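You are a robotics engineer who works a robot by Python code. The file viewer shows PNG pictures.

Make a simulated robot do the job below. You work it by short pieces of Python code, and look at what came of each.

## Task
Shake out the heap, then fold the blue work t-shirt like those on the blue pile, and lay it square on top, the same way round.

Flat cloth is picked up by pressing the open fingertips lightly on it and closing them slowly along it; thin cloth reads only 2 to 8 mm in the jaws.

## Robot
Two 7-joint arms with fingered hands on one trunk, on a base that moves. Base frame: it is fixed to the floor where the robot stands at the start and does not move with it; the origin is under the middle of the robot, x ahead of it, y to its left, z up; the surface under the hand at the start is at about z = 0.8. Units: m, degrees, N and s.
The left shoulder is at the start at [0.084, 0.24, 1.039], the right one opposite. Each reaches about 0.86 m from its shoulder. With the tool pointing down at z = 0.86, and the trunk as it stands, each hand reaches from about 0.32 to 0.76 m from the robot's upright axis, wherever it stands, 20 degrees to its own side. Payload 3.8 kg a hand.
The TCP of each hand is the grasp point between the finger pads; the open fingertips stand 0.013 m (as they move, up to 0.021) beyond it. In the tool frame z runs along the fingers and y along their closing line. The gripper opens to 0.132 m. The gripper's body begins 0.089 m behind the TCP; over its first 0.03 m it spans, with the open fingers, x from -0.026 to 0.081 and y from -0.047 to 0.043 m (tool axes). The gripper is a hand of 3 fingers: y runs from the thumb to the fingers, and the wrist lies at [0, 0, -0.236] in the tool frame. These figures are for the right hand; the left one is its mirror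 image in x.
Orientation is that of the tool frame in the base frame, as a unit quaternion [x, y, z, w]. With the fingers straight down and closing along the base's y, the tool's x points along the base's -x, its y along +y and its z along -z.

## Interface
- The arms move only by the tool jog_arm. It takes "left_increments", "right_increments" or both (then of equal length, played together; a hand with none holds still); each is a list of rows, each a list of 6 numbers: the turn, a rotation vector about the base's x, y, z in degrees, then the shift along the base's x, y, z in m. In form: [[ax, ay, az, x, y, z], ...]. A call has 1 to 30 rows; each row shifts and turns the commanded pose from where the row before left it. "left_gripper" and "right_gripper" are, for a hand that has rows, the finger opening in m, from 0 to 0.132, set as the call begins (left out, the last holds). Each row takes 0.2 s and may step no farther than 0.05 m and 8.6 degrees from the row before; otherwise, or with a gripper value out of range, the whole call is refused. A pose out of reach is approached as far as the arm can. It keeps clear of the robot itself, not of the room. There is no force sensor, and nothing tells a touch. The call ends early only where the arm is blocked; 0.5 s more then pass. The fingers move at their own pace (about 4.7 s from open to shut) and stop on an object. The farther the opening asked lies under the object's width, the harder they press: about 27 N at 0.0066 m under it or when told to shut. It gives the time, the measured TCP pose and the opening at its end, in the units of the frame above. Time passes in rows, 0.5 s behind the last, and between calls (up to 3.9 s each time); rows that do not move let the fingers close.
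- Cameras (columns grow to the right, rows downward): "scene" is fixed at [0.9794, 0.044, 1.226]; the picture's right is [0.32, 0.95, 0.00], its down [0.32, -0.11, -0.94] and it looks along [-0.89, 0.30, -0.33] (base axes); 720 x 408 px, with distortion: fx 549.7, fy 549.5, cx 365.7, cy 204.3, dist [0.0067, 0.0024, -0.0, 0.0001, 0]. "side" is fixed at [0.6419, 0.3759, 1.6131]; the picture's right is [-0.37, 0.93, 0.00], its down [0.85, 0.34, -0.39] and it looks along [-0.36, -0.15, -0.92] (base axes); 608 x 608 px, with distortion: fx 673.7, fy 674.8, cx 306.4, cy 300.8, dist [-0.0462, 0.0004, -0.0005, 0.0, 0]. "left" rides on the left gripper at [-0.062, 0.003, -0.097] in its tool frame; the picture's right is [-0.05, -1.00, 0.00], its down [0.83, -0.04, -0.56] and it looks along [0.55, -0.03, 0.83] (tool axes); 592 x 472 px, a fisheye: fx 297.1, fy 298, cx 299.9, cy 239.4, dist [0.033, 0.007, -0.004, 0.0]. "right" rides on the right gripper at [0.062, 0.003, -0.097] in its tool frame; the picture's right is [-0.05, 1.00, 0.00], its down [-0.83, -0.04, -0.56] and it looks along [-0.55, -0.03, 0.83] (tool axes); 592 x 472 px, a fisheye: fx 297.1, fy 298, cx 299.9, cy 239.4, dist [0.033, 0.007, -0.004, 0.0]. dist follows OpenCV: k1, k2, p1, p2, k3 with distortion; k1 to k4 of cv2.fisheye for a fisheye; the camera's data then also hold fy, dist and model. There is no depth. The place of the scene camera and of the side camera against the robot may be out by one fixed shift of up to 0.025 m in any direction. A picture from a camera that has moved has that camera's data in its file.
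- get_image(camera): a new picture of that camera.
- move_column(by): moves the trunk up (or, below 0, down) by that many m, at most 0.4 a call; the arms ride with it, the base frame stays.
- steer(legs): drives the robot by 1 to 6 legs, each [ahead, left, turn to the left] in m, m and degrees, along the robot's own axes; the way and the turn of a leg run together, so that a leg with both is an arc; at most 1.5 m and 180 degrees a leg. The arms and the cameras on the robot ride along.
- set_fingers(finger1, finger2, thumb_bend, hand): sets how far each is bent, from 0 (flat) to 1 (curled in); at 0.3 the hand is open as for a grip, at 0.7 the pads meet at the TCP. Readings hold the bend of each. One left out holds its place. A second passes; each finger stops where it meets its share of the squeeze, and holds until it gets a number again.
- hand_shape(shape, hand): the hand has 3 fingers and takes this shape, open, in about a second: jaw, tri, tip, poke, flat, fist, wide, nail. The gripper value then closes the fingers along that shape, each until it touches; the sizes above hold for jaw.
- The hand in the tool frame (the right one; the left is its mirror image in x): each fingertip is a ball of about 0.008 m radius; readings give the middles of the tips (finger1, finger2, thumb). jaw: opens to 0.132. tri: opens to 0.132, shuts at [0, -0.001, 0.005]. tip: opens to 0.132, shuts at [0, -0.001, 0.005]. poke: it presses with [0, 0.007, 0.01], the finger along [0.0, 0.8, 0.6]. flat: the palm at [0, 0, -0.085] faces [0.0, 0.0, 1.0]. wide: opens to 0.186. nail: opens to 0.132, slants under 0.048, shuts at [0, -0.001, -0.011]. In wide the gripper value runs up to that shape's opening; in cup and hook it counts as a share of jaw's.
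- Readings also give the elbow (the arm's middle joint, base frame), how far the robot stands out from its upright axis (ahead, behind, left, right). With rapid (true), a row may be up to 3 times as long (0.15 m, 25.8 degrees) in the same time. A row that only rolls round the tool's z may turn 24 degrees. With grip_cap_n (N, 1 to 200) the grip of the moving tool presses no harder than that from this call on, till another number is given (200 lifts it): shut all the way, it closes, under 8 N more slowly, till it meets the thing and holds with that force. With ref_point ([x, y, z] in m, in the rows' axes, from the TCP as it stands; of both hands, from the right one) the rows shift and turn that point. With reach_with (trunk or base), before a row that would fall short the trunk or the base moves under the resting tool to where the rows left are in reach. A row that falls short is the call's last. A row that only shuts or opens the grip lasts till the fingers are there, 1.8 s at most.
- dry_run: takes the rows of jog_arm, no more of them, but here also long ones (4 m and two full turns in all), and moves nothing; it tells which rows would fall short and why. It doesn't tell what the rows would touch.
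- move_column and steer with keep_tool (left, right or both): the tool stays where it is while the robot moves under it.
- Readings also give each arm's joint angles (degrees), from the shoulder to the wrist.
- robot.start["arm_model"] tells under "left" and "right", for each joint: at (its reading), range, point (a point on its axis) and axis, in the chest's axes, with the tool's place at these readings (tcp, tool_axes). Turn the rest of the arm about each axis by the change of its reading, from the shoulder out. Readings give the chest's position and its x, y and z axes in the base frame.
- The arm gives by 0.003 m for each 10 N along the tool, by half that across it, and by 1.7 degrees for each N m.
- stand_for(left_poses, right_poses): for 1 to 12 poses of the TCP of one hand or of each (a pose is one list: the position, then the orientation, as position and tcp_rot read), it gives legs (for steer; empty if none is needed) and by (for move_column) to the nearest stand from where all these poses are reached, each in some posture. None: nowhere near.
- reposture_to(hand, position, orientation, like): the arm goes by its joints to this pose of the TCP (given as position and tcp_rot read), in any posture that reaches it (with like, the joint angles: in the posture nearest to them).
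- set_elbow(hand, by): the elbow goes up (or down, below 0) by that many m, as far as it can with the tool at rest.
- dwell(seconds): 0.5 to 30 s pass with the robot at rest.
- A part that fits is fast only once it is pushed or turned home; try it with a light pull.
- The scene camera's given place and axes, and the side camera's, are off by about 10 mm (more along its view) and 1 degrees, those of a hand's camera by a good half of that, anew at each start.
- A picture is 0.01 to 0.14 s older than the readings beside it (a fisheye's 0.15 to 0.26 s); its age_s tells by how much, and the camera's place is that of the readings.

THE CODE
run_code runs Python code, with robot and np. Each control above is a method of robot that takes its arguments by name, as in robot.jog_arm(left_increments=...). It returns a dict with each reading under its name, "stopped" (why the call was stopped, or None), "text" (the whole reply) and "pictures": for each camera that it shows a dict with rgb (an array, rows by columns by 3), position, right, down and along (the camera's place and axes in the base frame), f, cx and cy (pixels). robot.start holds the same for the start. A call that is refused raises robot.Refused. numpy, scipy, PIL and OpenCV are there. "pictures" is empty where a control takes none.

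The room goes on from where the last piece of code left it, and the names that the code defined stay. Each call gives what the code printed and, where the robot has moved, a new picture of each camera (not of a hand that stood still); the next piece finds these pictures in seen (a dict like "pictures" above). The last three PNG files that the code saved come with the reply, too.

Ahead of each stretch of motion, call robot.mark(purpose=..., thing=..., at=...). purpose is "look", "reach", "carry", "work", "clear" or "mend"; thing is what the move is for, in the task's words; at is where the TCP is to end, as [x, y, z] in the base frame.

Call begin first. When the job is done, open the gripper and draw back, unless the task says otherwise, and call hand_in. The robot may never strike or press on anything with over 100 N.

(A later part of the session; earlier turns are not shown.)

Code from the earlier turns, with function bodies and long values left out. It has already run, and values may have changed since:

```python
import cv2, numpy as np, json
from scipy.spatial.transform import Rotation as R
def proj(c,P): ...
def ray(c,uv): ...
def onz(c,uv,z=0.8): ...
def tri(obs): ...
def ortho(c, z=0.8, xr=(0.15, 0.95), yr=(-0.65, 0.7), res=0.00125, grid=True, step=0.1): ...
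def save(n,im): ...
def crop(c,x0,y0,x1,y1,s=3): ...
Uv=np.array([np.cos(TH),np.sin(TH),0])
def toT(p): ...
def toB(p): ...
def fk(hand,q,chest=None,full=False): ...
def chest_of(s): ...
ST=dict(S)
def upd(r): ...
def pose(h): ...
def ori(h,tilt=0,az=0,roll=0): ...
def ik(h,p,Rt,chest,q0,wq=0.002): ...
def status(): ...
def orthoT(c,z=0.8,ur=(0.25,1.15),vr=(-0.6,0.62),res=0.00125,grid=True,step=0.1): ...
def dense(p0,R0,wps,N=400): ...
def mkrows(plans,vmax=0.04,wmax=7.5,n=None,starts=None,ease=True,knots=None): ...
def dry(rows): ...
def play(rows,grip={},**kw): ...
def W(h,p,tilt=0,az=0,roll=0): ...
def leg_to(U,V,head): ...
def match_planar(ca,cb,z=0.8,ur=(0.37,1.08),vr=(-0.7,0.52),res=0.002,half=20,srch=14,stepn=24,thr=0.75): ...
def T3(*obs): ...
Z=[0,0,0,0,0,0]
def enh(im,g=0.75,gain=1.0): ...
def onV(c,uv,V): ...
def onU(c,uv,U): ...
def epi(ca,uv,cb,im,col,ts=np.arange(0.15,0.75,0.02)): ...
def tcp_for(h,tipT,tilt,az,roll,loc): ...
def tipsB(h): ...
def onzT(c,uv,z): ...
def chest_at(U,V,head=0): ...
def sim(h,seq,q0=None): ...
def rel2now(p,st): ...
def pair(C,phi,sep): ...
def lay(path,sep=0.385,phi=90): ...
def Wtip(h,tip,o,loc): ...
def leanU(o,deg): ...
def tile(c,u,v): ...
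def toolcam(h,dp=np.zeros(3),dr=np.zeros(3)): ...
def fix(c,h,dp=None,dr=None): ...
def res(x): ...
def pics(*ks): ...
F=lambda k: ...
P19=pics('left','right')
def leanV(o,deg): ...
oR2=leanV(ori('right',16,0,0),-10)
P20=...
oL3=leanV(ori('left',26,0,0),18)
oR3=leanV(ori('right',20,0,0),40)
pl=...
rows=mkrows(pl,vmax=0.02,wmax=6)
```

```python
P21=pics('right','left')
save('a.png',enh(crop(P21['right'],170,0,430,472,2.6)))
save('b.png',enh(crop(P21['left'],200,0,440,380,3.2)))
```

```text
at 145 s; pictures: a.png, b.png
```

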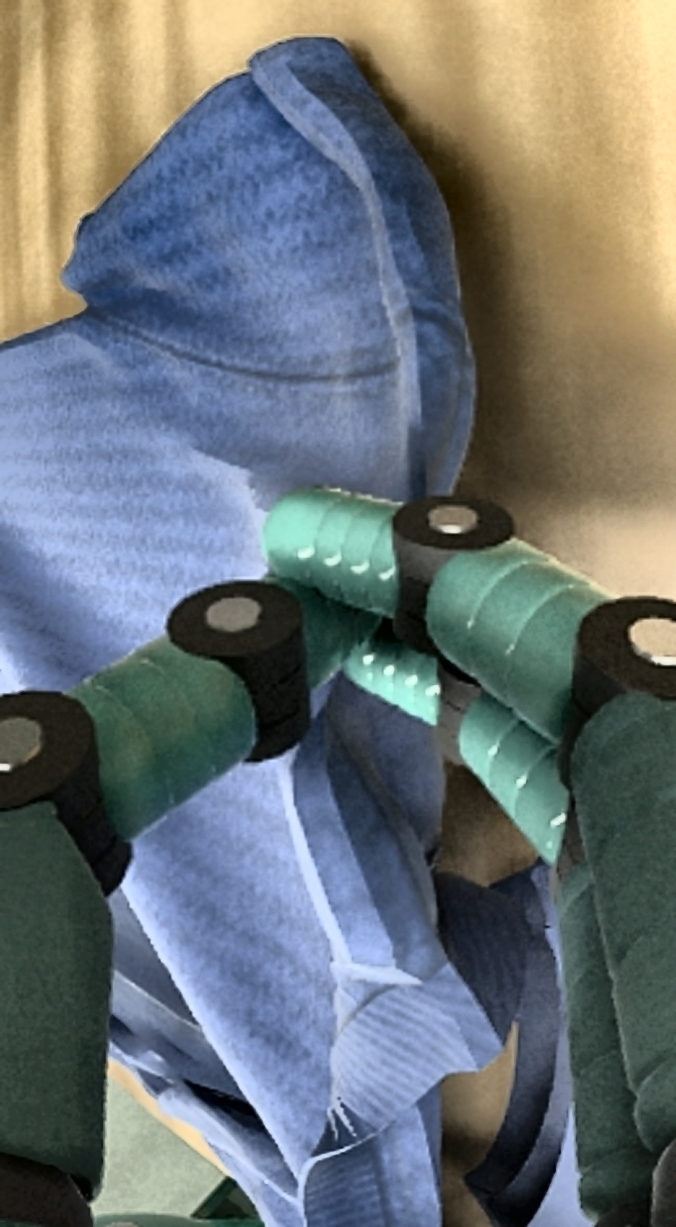

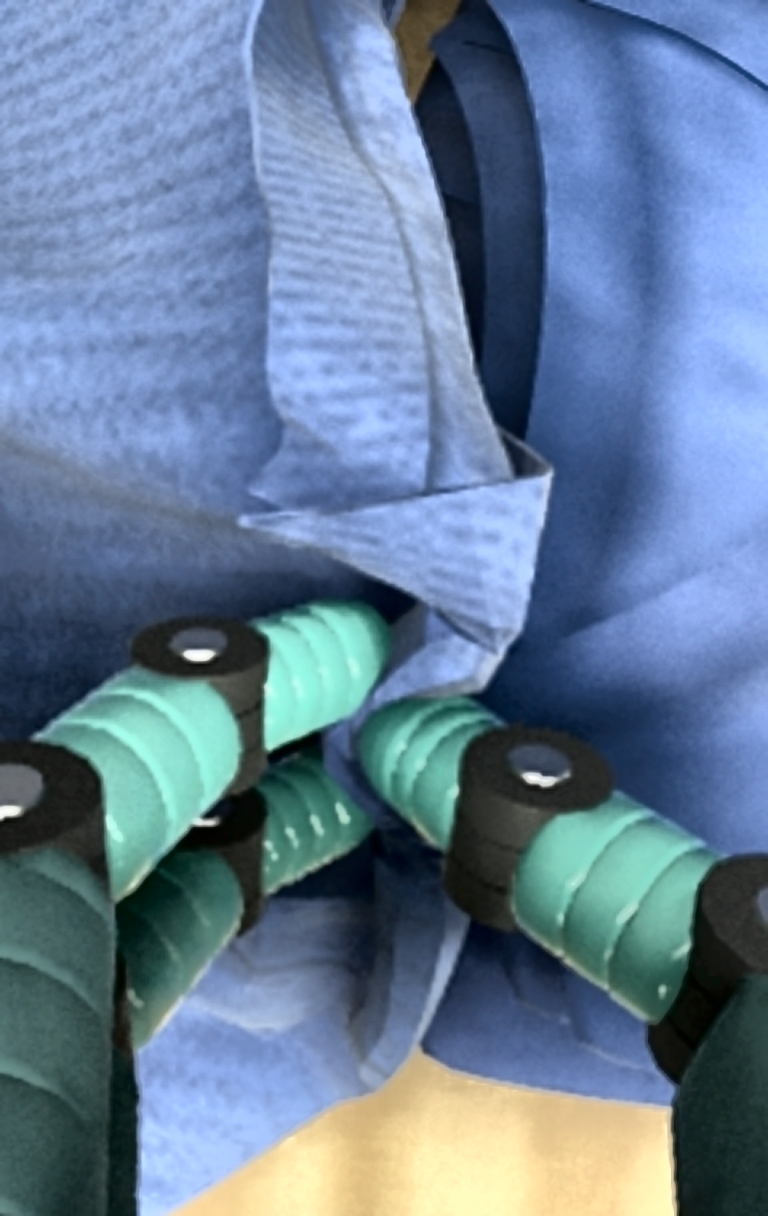

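```python
oR4=leanV(ori('right',20,0,0),28)
pl={'left':[(toB((0.520,-0.218,0.872)),oL3)],'right':[(toB((0.760,-0.218,0.845)),oR4)]}
rows=mkrows(pl,vmax=0.015,wmax=5)
if dry(rows):
    r=play(rows)
    robot.mark(purpose='clear',thing='blue work t-shirt: collar edge',at=toB((0.52,-0.2,0.96)).tolist())
    r=upd(robot.jog_arm(left_increments=[Z]*4,right_increments=[Z]*4,left_gripper=0.03,right_gripper=0.03)); status()
    pl={'left':[(toB((0.512,-0.222,0.91)),oL3),W('left',(0.56,-0.05,1.0),28,5,0)],'right':[(toB((0.757,-0.228,0.89)),oR4),W('right',(0.78,-0.2,0.98),30,15,0)]}
    rows=mkrows(pl,vmax=0.035)
    if dry(rows):
        r=play(rows,grip={'left':0.05,'right':0.05}); status()
```

```text
dry 6 rows: every row is in reach
left T [ 0.5194 -0.2187  0.8742] z [ 0.44  0.27 -0.86] y [0.   0.95 0.3 ] grip 0.0327 q [106.0, -15.0, -88.7, 70.1, -109.5, 96.6, 12.6] elb [0.461 0.    1.16 ]
right T [ 0.7596 -0.2177  0.8453] z [ 0.34  0.44 -0.83] y [ 0.   -0.88 -0.47] grip 0.0308 q [50.7, 52.2, -39.0, 87.8, 74.7, -60.8, 128.4] elb [ 0.424 -0.475  1.04 ]
t 151.5 base T [ 0.183 -0.03 ] 1.0 chest [ 0.173 -0.03   1.175] [ 0.96  0.24 -0.17] [-0.471, 0.011] stopped None
dry 10 rows: every row is in reach
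left T [ 0.5605 -0.049   0.998 ] z [ 0.47  0.05 -0.88] y [-0.09  1.    0.01] grip 0.0505 q [107.9, 30.4, -79.2, 121.3, -107.8, 94.4, 27.9] elb [0.532 0.223 1.25 ]
right T [ 0.7803 -0.2003  0.9798] z [ 0.48  0.14 -0.86] y [ 0.26 -0.97 -0.01] grip 0.0497 q [70.9, 54.5, -46.4, 98.8, 60.9, -79.6, 130.1] elb [ 0.477 -0.455  1.122]
t 154.1 base T [ 0.183 -0.03 ] 1.0 chest [ 0.174 -0.03   1.174] [ 0.96  0.24 -0.18] [-0.471, 0.011] stopped None
at 154 s; pictures: scene, right, left, side
```

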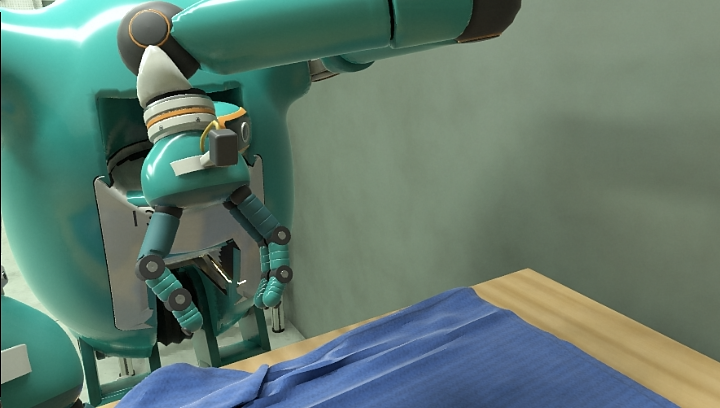

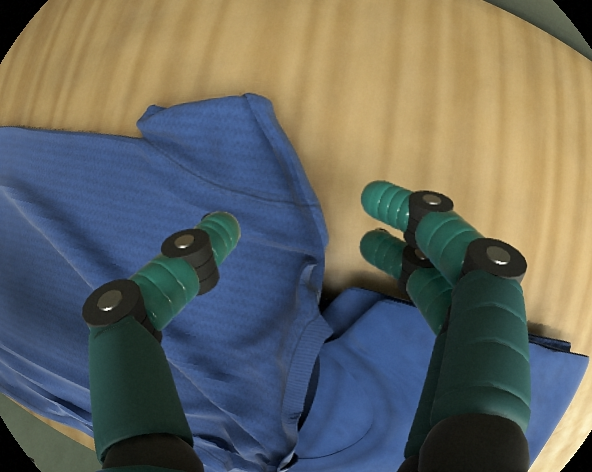

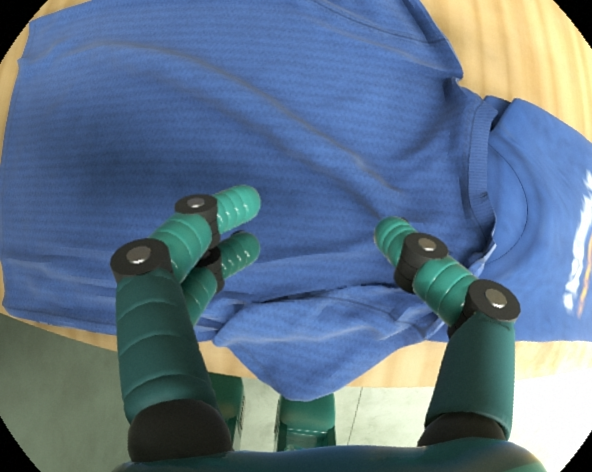

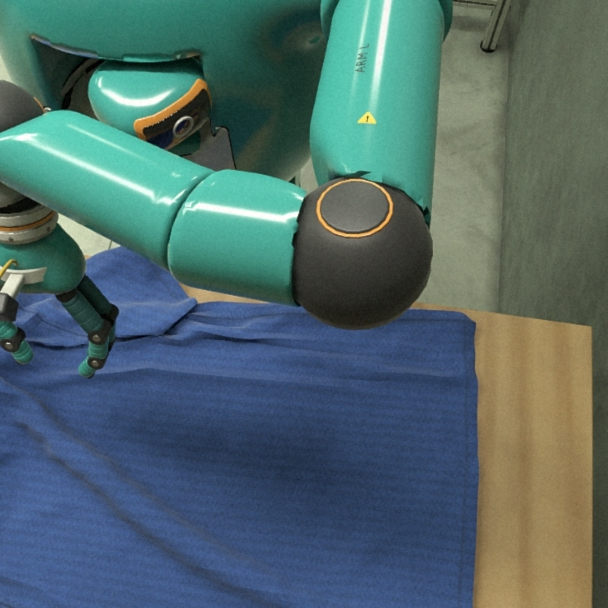

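```python
P22=pics('right','left','side')
save('a.png',enh(orthoT(P22['left'],0.801,(0.28,0.95),(-0.35,0.56),0.0008,step=0.05)))
save('b.png',enh(orthoT(P22['right'],0.801,(0.5,1.0),(-0.35,0.3),0.0006,step=0.05)))
print(onzT(P22['left'],[(30,20),(6,308)],0.8),onzT(P22['right'],[(247,94),(268,100),(152,106),(137,123)],0.803))
```

```text
[[0.8468 0.4448 0.8   ]
 [0.3738 0.3991 0.8   ]] [[ 0.9034 -0.1107  0.803 ]
 [ 0.9003 -0.1345  0.803 ]
 [ 0.8769 -0.002   0.803 ]
 [ 0.8551  0.012   0.803 ]]
at 154 s; pictures: a.png, b.png
```

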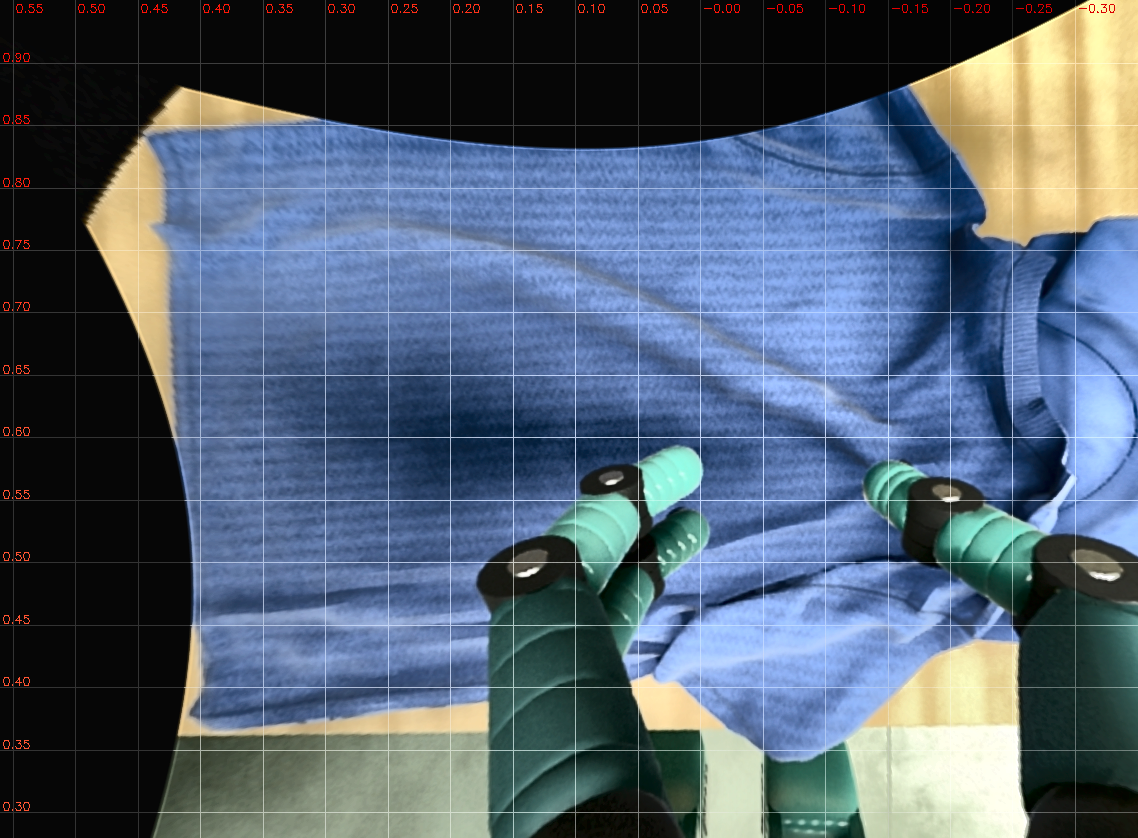

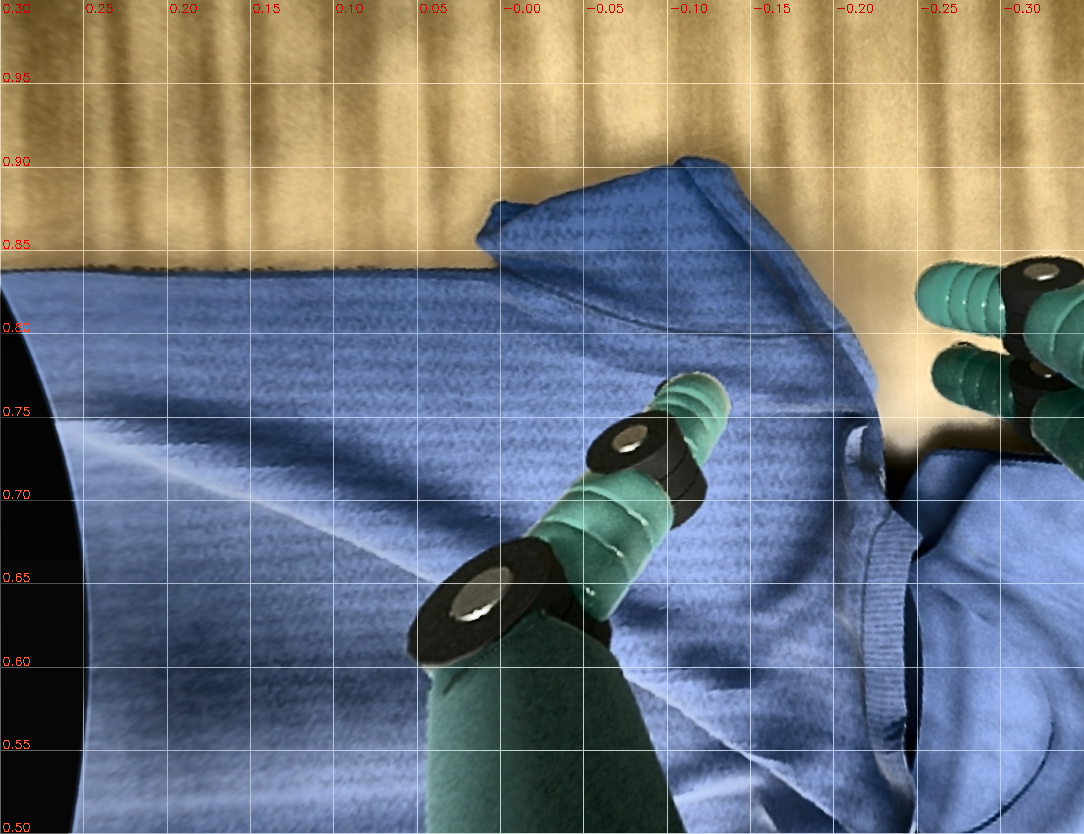

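```python
oA=leanV(ori('left',22,10,0),-4); oB=leanV(ori('right',30,25,0),3)
pl={'left':[W('left',(0.72,0.27,0.95),26,12,0),(toB((0.818,0.415,0.86)),oA)],'right':[W('right',(0.83,-0.16,0.93),31,20,0),(toB((0.872,-0.135,0.865)),oB)]}
rows=mkrows(pl,vmax=0.042)
if dry(rows):
    robot.mark(purpose='reach',thing='far hem corner and far sleeve of the blue work t-shirt',at=toB((0.83,0.42,0.81)).tolist())
    r=play(rows,grip={'left':0.04,'right':0.04}); status(); print(ST['stands out'])
```

```text
dry 16 rows: every row is in reach
left T [0.8183 0.4141 0.8603] z [ 0.37 -0.   -0.93] y [-0.17  0.98 -0.07] grip 0.0397 q [77.9, 64.4, -80.4, 59.2, -86.4, 52.0, -67.9] elb [0.445 0.433 1.162]
right T [ 0.8722 -0.1348  0.8649] z [ 0.46  0.25 -0.85] y [ 0.42 -0.91 -0.04] grip 0.0394 q [72.2, 34.1, -51.7, 62.1, 60.9, -59.7, 104.9] elb [ 0.512 -0.356  1.074]
t 157.8 base T [ 0.183 -0.03 ] 1.0 chest [ 0.174 -0.03   1.175] [ 0.96  0.24 -0.17] [-0.471, 0.011] stopped None
[0.73, 0.28, 0.52, 0.41]
at 158 s; pictures: scene, right, left, side
```

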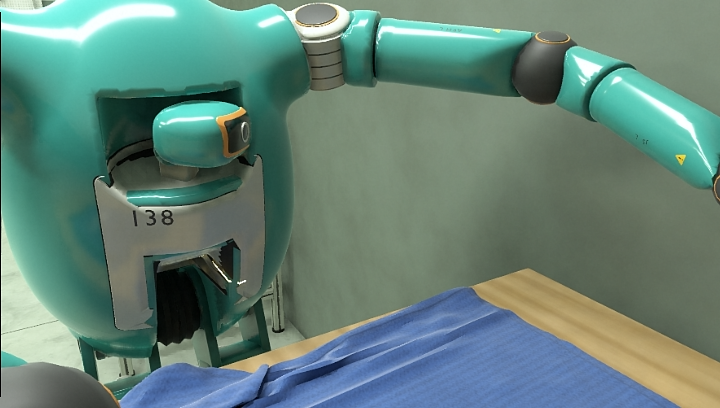

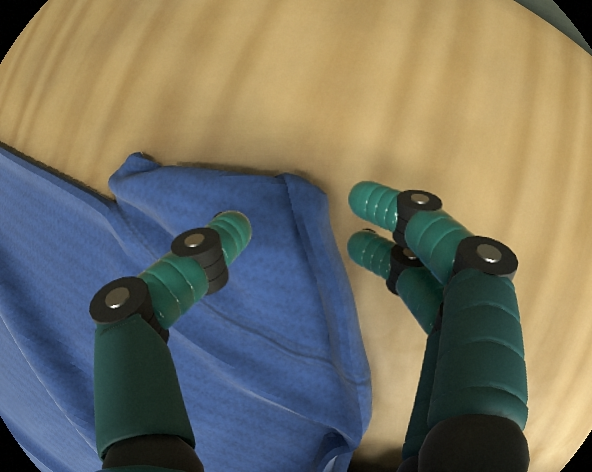

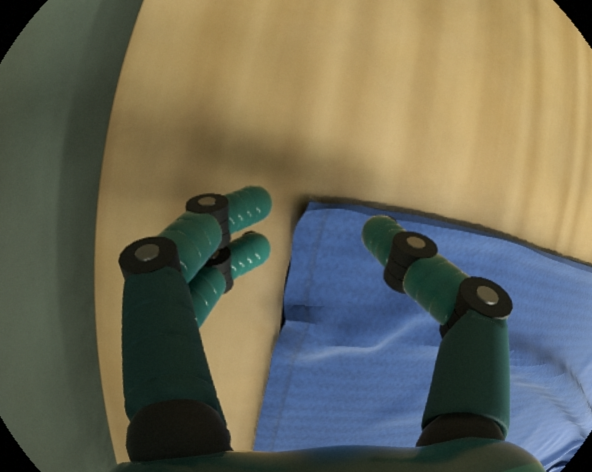

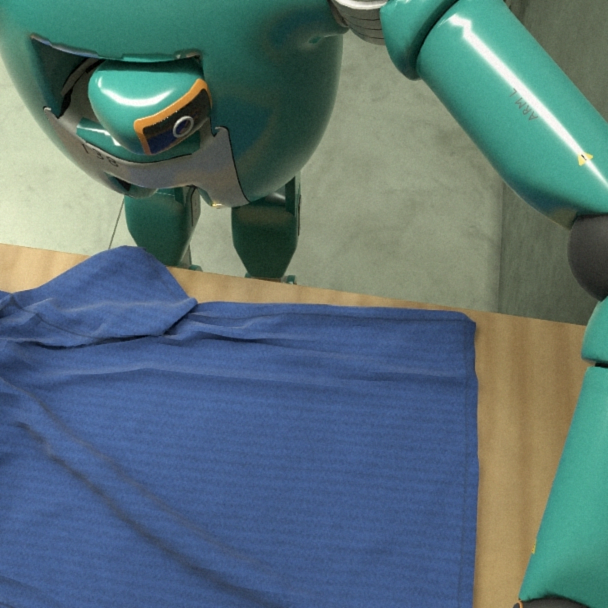

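```python
P23=pics('right','left')
T3((P23['left'],(308,202)),(P22['left'],(30,20)))
T3((P23['right'],(285,174)),(P22['right'],(247,94)))
T3((P23['right'],(138,153)),(P22['right'],(152,106)))
print(onzT(P23['left'],[(308,202),(292,240),(440,220),(590,268),(270,370)],0.802))
print(onzT(P23['right'],[(285,174),(327,195),(345,280),(305,250),(112,203)],0.806))
```

```text
[0.8295 0.4153 0.8198] [0.0002 0.0002]
[ 0.8995 -0.1117  0.8113] [0.0017 0.0017]
[0.8783 0.001  0.7978] [0.0005 0.0005]
[[0.8283 0.4128 0.802 ]
 [0.8033 0.4173 0.802 ]
 [0.8373 0.3198 0.802 ]
 [0.8359 0.0989 0.802 ]
 [0.7059 0.4128 0.802 ]]
[[ 0.8994 -0.1093  0.806 ]
 [ 0.8972 -0.1376  0.806 ]
 [ 0.8542 -0.1674  0.806 ]
 [ 0.8617 -0.138   0.806 ]
 [ 0.8385  0.0014  0.806 ]]
at 158 s; pictures: none, as the robot has not moved
```

```python
def low_tcp(h,xy,o,gap,zbot):
    y=gap/2+0.008
    t=o.apply([[0.012,y,0.005],[-0.012,y,0.005],[0,-y,0.004]])
    return np.array([xy[0],xy[1],zbot+0.008-t[:,2].min()]),t[:,2]-t[:,2].min()
oA=leanV(ori('left',22,8,0),4); oB=leanV(ori('right',30,25,0),-2)
pA,dA=low_tcp('left',(0.812,0.396),oA,0.04,0.7965);pB,dB=low_tcp('right',(0.874,-0.137),oB,0.04,0.7975);print(pA,dA,pB,dB)
pl={'left':[(toB(pA+[0,0,0.015]),oA),(toB(pA),oA)],'right':[(toB(pB+[0,0,0.015]),oB),(toB(pB),oB)]}
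rows=mkrows(pl,vmax=0.012)
if dry(rows):
    r=play(rows); status()
    print('dev',toT(pose('left')[0])-pA,toT(pose('right')[0])-pB); print(ST['left_fingertips'],ST['right_fingertips']); print(tipsB('left')[:,2],tipsB('right')[:,2])
```

```text
[0.812  0.396  0.8118] [0.     0.0092 0.0016] [ 0.874  -0.137   0.8148] [0.0117 0.     0.0049]
dry 7 rows: every row is in reach
left T [0.8129 0.3953 0.8191] z [ 0.37  0.12 -0.92] y [-0.14  0.99  0.07] grip 0.0402 q [77.6, 61.0, -86.1, 63.8, -99.6, 48.7, -56.7] elb [0.454 0.421 1.149]
right T [ 0.8739 -0.1368  0.8157] z [ 0.45  0.19 -0.87] y [ 0.42 -0.91  0.03] grip 0.0394 q [71.5, 29.0, -54.2, 54.0, 57.1, -56.9, 102.6] elb [ 0.512 -0.33   1.059]
t 160.2 base T [ 0.183 -0.03 ] 1.0 chest [ 0.172 -0.031  1.175] [ 0.96  0.24 -0.17] [-0.471, 0.011] stopped None
dev [ 0.0009 -0.0007  0.0073] [-0.0001  0.0002  0.0009]
[[-0.0117, 0.028, 0.0051], [0.0122, 0.0281, 0.0048], [-0.0003, -0.0281, 0.0039]] [[0.0116, 0.0284, 0.0051], [-0.0123, 0.0276, 0.005], [0.0003, -0.0289, 0.004]]
[0.8209 0.812  0.8136] [0.8176 0.8061 0.8116]
at 160 s; pictures: scene, right, left, side
```

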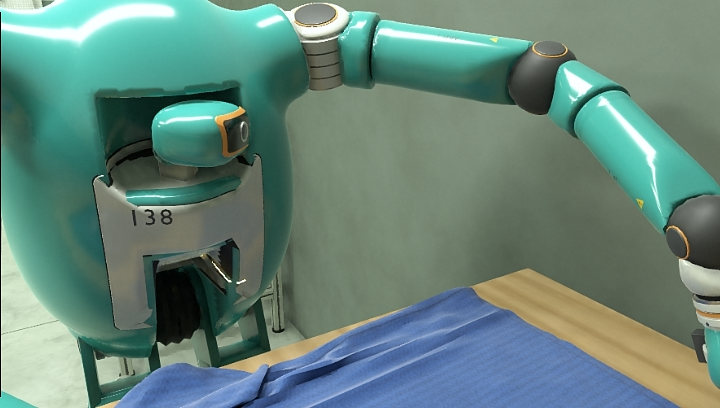

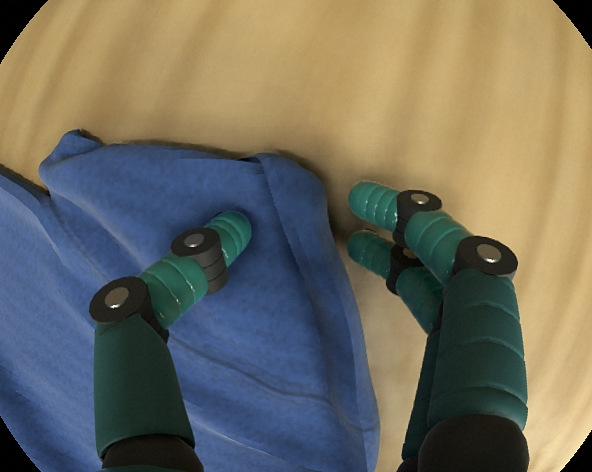

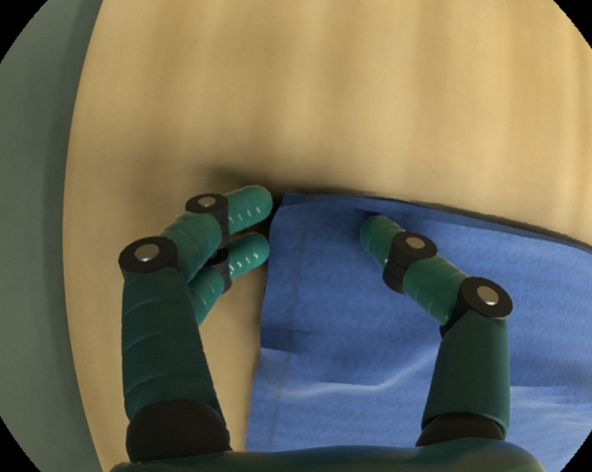

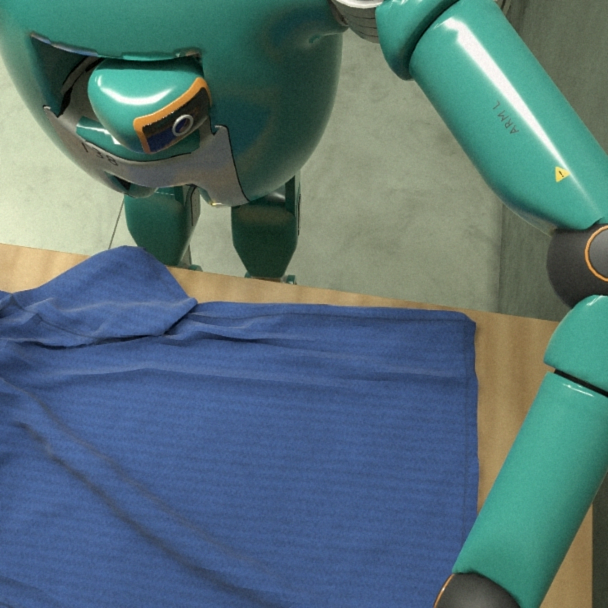

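```python
CMD={'left':[toB(pA),oA],'right':[toB(pB),oB]}
def play(rows,grip={},**kw):
    n=len(next(iter(rows.values()))); k=int(np.ceil(n/30)); m=int(np.ceil(n/k))
    for i in range(0,n,m):
        a={h+'_increments':np.array(v[i:i+m]).tolist() for h,v in rows.items()}
        if i==0:
            for h,g in grip.items(): a[h+'_gripper']=float(g)
        r=upd(robot.jog_arm(**a,**kw))
        for h,v in rows.items():
            for x in np.array(v[i:i+m],float):
                CMD[h]=[CMD[h][0]+x[3:],R.from_rotvec(np.radians(x[:3]))*CMD[h][1]]
        if r['stopped']: print('STOPPED',r['stopped']); break
    return r
def sync():
    for h in CMD: CMD[h]=list(pose(h))
def dev(): print('dev',{h:(toT(pose(h)[0]-CMD[h][0])*1000).round(1).tolist() for h in CMD})
def rowsC(pl,**k): return mkrows(pl,starts={h:tuple(CMD[h]) for h in pl},**k)
rl=np.zeros((12,6));rl[0,5]=0.0052; rr_=np.zeros((12,6));rr_[0,5]=-0.0008; rr_[3:7,5]=-0.0002
robot.mark(purpose='reach',thing='far hem corner and far sleeve of the blue work t-shirt',at=toB(pA).tolist())
r=play({'left':rl,'right':rr_},grip={'left':0,'right':0}); status(); dev(); print(ST['left_fingertips'],ST['right_fingertips'])
```

```text
left T [0.8124 0.3983 0.8215] z [ 0.37  0.12 -0.92] y [-0.14  0.99  0.08] grip 0.0 q [77.9, 61.4, -86.2, 64.1, -99.8, 49.1, -56.6] elb [0.453 0.422 1.151]
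right T [ 0.8747 -0.1369  0.8148] z [ 0.45  0.18 -0.87] y [ 0.42 -0.91  0.03] grip 0.0 q [71.5, 28.9, -54.2, 53.8, 57.1, -56.8, 102.4] elb [ 0.512 -0.329  1.059]
t 163.2 base T [ 0.183 -0.03 ] 1.0 chest [ 0.173 -0.03   1.175] [ 0.96  0.24 -0.17] [-0.471, 0.011] stopped None
dev {'left': [0.4, 2.3, 4.5], 'right': [0.7, 0.1, 1.6]}
[[-0.0124, 0.0041, 0.0063], [0.0126, 0.0097, 0.0051], [0.0005, -0.0046, 0.0047]] [[0.0119, 0.0044, 0.0063], [-0.0119, 0.0066, 0.0062], [-0.0005, -0.0065, 0.005]]
at 163 s; pictures: scene, right, left, side
```

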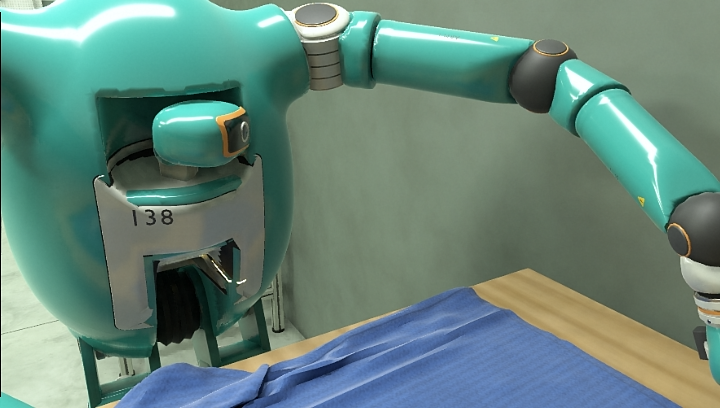

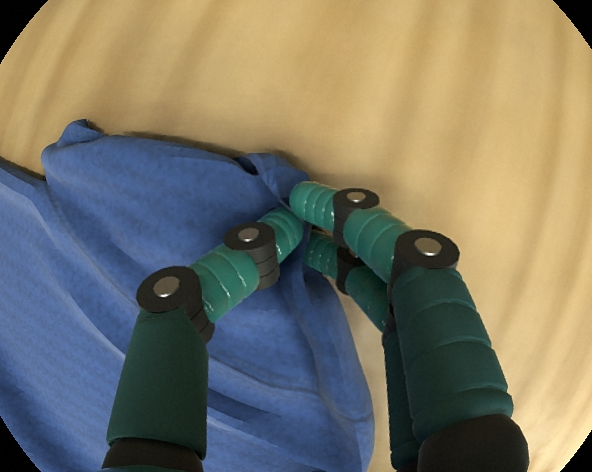

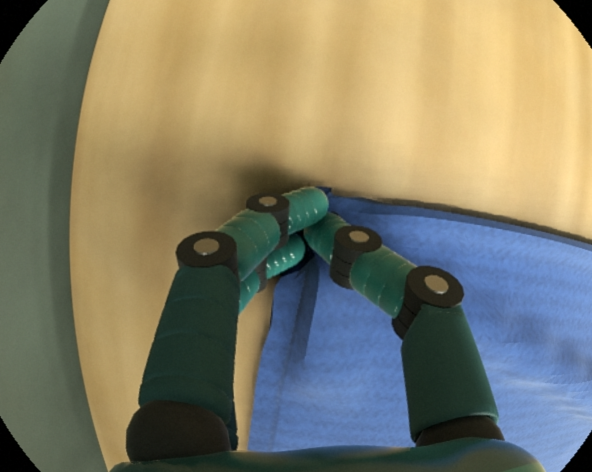

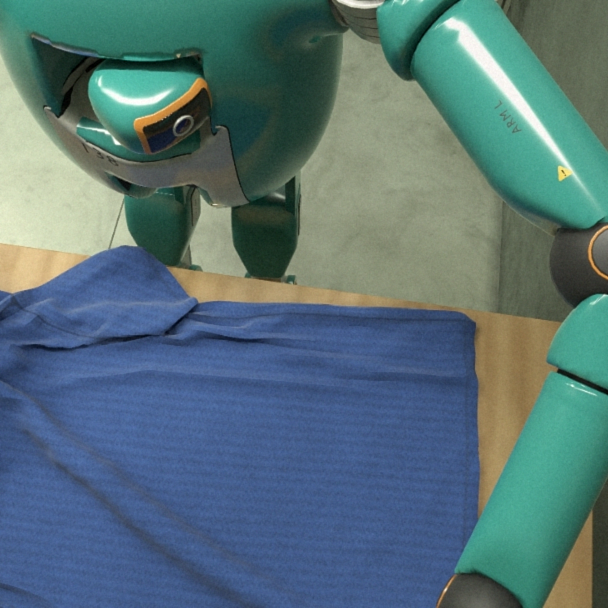

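```python
robot.mark(purpose='work',thing='blue work t-shirt: draw it clear of the pile, then fold the far side in',at=toB((0.82,0.47,0.84)).tolist())
pl={'left':[(toB((0.812,0.40,0.842)),oA)],'right':[(toB((0.872,-0.134,0.836)),oB)]}
r=play(rowsC(pl,vmax=0.012)); status(); dev(); print(ST['left_fingertips'],ST['right_fingertips'])
```

```text
left T [0.8114 0.4001 0.8413] z [ 0.37  0.12 -0.92] y [-0.14  0.99  0.07] grip 0.0 q [79.2, 63.4, -85.5, 66.1, -98.7, 51.0, -57.3] elb [0.449 0.428 1.163]
right T [ 0.8714 -0.1334  0.8357] z [ 0.45  0.18 -0.87] y [ 0.42 -0.91  0.03] grip 0.0 q [72.7, 31.2, -55.4, 58.1, 58.0, -59.0, 105.3] elb [ 0.514 -0.338  1.07 ]
t 165.5 base T [ 0.183 -0.03 ] 1.0 chest [ 0.174 -0.03   1.175] [ 0.96  0.24 -0.17] [-0.471, 0.011] stopped None
dev {'left': [-0.6, 0.1, -0.7], 'right': [-0.6, 0.6, -0.3]}
[[-0.0124, 0.0041, 0.0063], [0.0124, 0.0027, 0.0051], [0.0003, -0.0033, 0.0036]] [[0.0126, 0.0046, 0.0059], [-0.0119, 0.0066, 0.0062], [-0.0007, -0.0064, 0.005]]
at 166 s; pictures: scene, right, left, side
```

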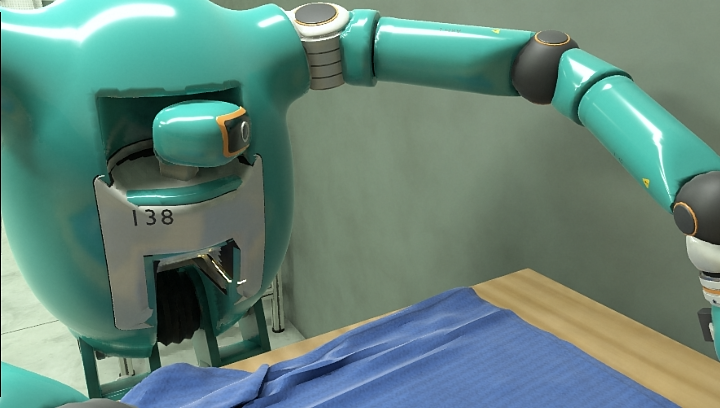

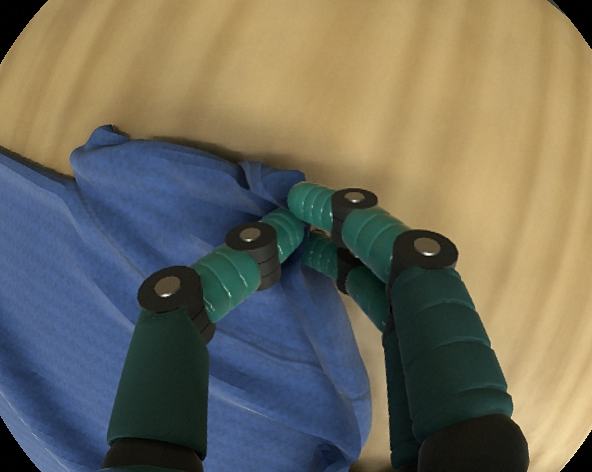

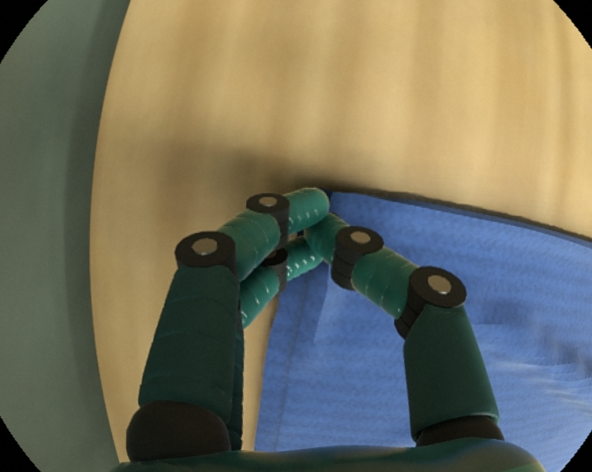

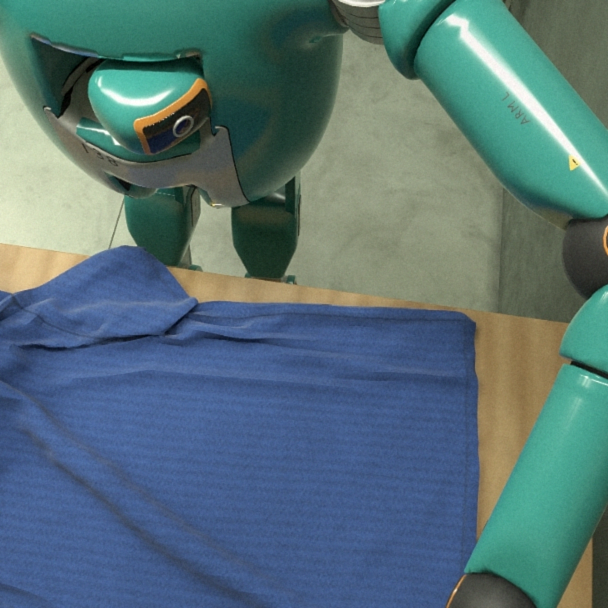

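```python
c=pics('left')['left']; print(onzT(c,[(328,191),(450,208),(272,330)],0.805))
robot.mark(purpose='mend',thing='far hem corner of the blue work t-shirt',at=toB((0.812,0.365,0.815)).tolist())
oA=leanV(ori('left',12,8,0),3.3)
pA,dA=low_tcp('left',(0.812,0.362),oA,0.05,0.8025);print(pA,dA)
pl={'left':[(toB(pA+[0,0,0.022]),oA),(toB(pA),oA)]}
rows=rowsC(pl,vmax=0.008,n=11)
if dry(rows):
    r=play(rows,grip={'left':0.05}); status(); dev(); print(tipsB('left')[:,2])
```

```text
[[0.8305 0.397  0.805 ]
 [0.8358 0.3262 0.805 ]
 [0.7445 0.4136 0.805 ]]
[0.812  0.362  0.8163] [0.0002 0.0054 0.    ]
dry 11 rows: every row is in reach
left T [0.812  0.3614 0.819 ] z [ 0.21  0.08 -0.97] y [-0.14  0.99  0.06] grip 0.0491 q [80.2, 52.6, -84.3, 51.9, -90.9, 60.7, -64.8] elb [0.482 0.381 1.142]
right T [ 0.8705 -0.1339  0.8351] z [ 0.45  0.19 -0.87] y [ 0.42 -0.91  0.03] grip 0.0 q [72.7, 31.0, -55.4, 57.9, 58.0, -58.9, 105.2] elb [ 0.514 -0.338  1.07 ]
t 170.4 base T [ 0.183 -0.03 ] 1.0 chest [ 0.173 -0.03   1.175] [ 0.96  0.24 -0.17] [-0.471, 0.011] stopped None
dev {'left': [0.0, -0.6, 2.7], 'right': [-1.5, 0.1, -0.9]}
[0.818  0.8139 0.8136]
at 170 s; pictures: scene, left, side
```

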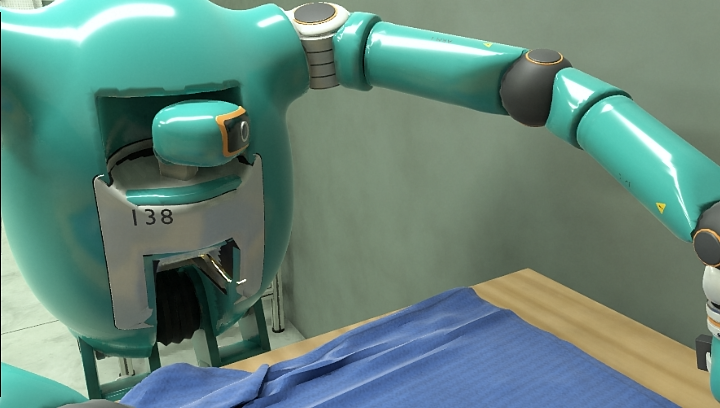

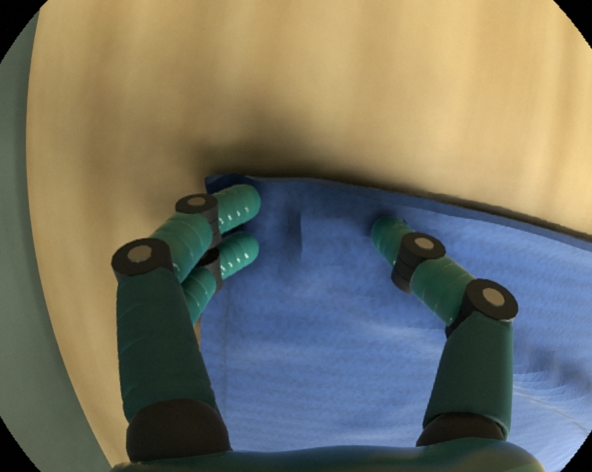

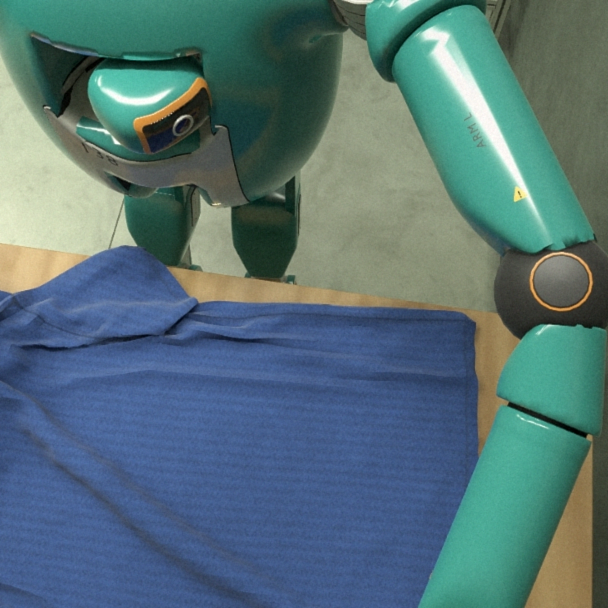

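```python
rl=np.zeros((15,6)); rl[0,5]=-0.001; rl[1:7,:3]=Uv*0.3
r=play({'left':rl},grip={'left':0}); status(); dev(); print(ST['left_fingertips'])
```

```text
left T [0.8125 0.3614 0.8183] z [ 0.21  0.12 -0.97] y [-0.14  0.99  0.09] grip 0.0024 q [80.9, 52.1, -85.4, 52.4, -92.7, 61.1, -62.7] elb [0.485 0.379 1.143]
right T [ 0.8708 -0.1337  0.8358] z [ 0.45  0.18 -0.87] y [ 0.42 -0.91  0.03] grip 0.0 q [72.7, 31.1, -55.4, 58.1, 58.0, -59.0, 105.3] elb [ 0.514 -0.338  1.07 ]
t 173.6 base T [ 0.183 -0.03 ] 1.0 chest [ 0.173 -0.03   1.175] [ 0.96  0.24 -0.17] [-0.471, 0.011] stopped None
dev {'left': [0.5, -0.6, 3.0], 'right': [-1.2, 0.3, -0.2]}
[[-0.012, 0.0035, 0.0056], [0.0121, 0.0085, 0.003], [0.0003, -0.0111, 0.0036]]
at 174 s; pictures: scene, left, side
```

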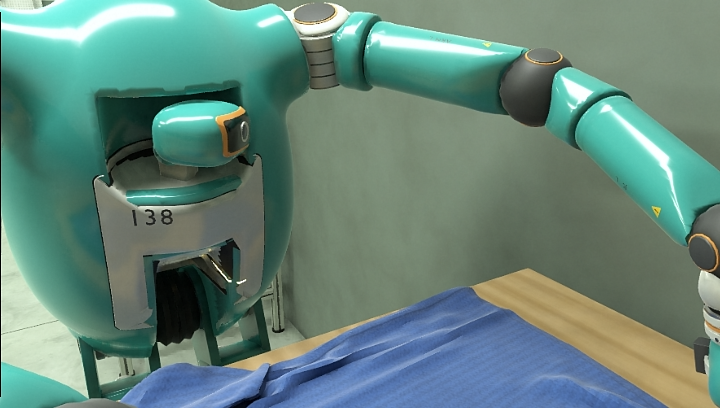

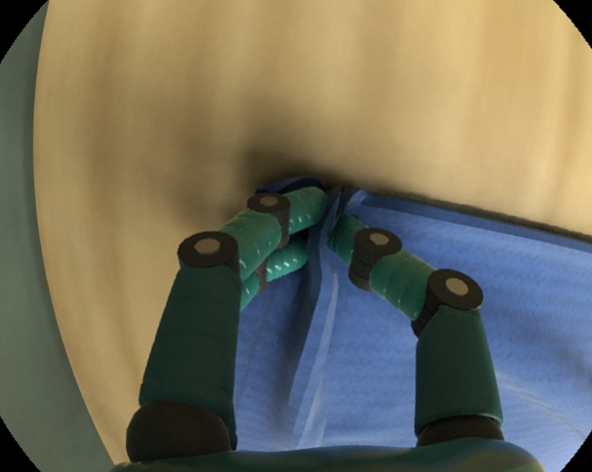

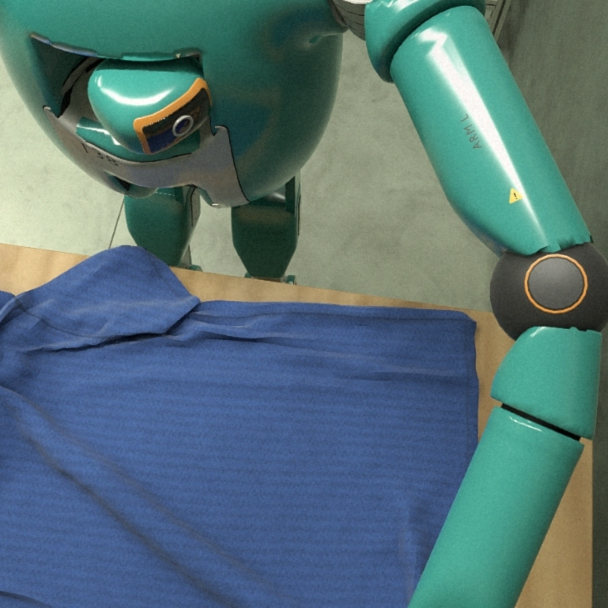

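```python
robot.mark(purpose='work',thing='blue work t-shirt: draw it clear of the pile',at=toB((0.825,0.455,0.83)).tolist())
oA2=ori('left',26,14,0); oB2=ori('right',40,25,0)
pl={'left':[(toB((0.815,0.375,0.828)),ori('left',15,10,0)),(toB((0.826,0.455,0.83)),oA2)],'right':[(toB((0.875,-0.125,0.83)),ori('right',31,25,0)),(toB((0.888,-0.046,0.828)),oB2)]}
rows=rowsC(pl,vmax=0.018)
if dry(rows):
    r=play(rows); status(); dev(); print(ST['stands out'])
```

```text
dry 8 rows: every row is in reach
left T [0.8255 0.455  0.8299] z [ 0.42  0.11 -0.9 ] y [-0.24  0.97  0.  ] grip 0.0011 q [74.5, 62.4, -81.4, 55.0, -93.5, 45.8, -63.3] elb [0.444 0.43  1.143]
right T [ 0.8873 -0.046   0.828 ] z [ 0.58  0.27 -0.77] y [ 0.42 -0.91 -0.  ] grip 0.0 q [72.0, 21.4, -54.9, 53.1, 47.0, -47.6, 113.0] elb [ 0.513 -0.288  1.049]
t 175.8 base T [ 0.183 -0.03 ] 1.0 chest [ 0.173 -0.03   1.175] [ 0.96  0.24 -0.17] [-0.471, 0.011] stopped None
dev {'left': [-0.5, -0.0, -0.1], 'right': [-0.7, 0.0, -0.0]}
[0.73, 0.28, 0.52, 0.34]
at 176 s; pictures: scene, right, left, side
```

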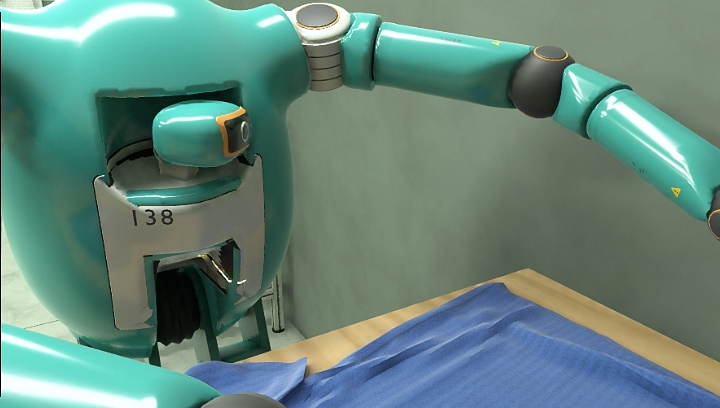

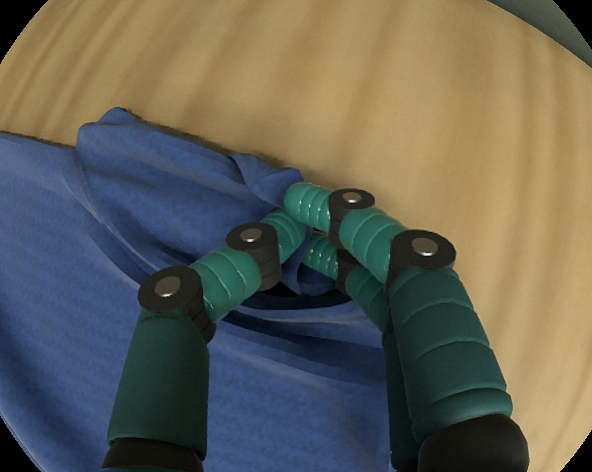

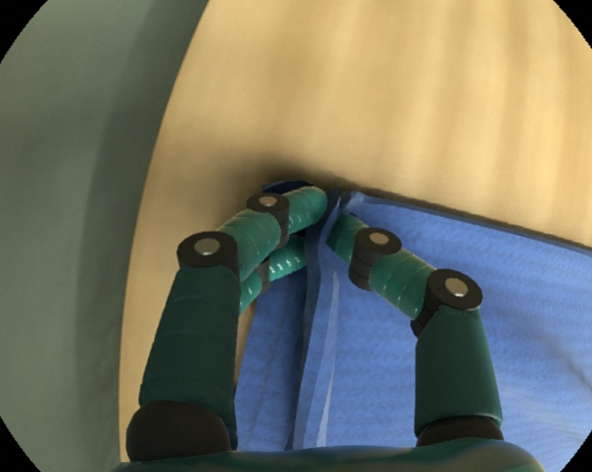

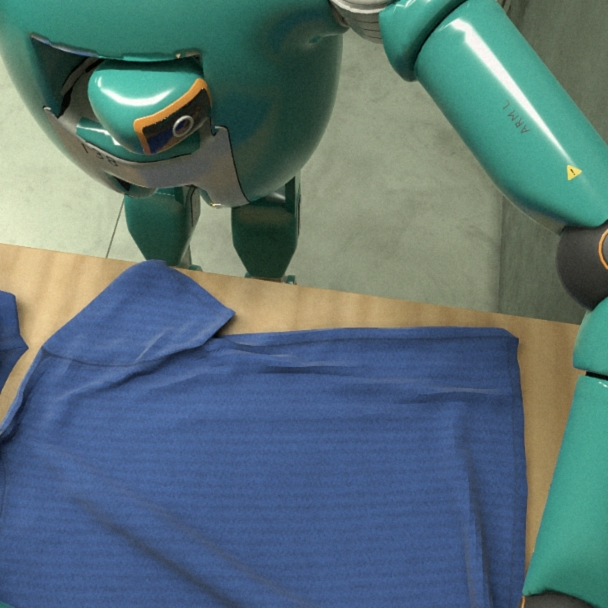

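```python
P24=pics('right','left','side')
SOFF=np.array([0.0,0,0])
save('a.png',enh(orthoT(P24['side'],0.802,(0.28,0.85),(-0.25,0.56),0.0007,step=0.05)))
save('b.png',enh(orthoT(P24['right'],0.802,(0.55,1.0),(-0.3,0.4),0.0007,step=0.05)))
print(onzT(P24['side'],[(591,325.5),(2,243),(300,285)],0.8))
```

```text
[[ 0.3462  0.5404  0.8   ]
 [ 0.3477 -0.2579  0.8   ]
 [ 0.3474  0.157   0.8   ]]
at 176 s; pictures: a.png, b.png
```

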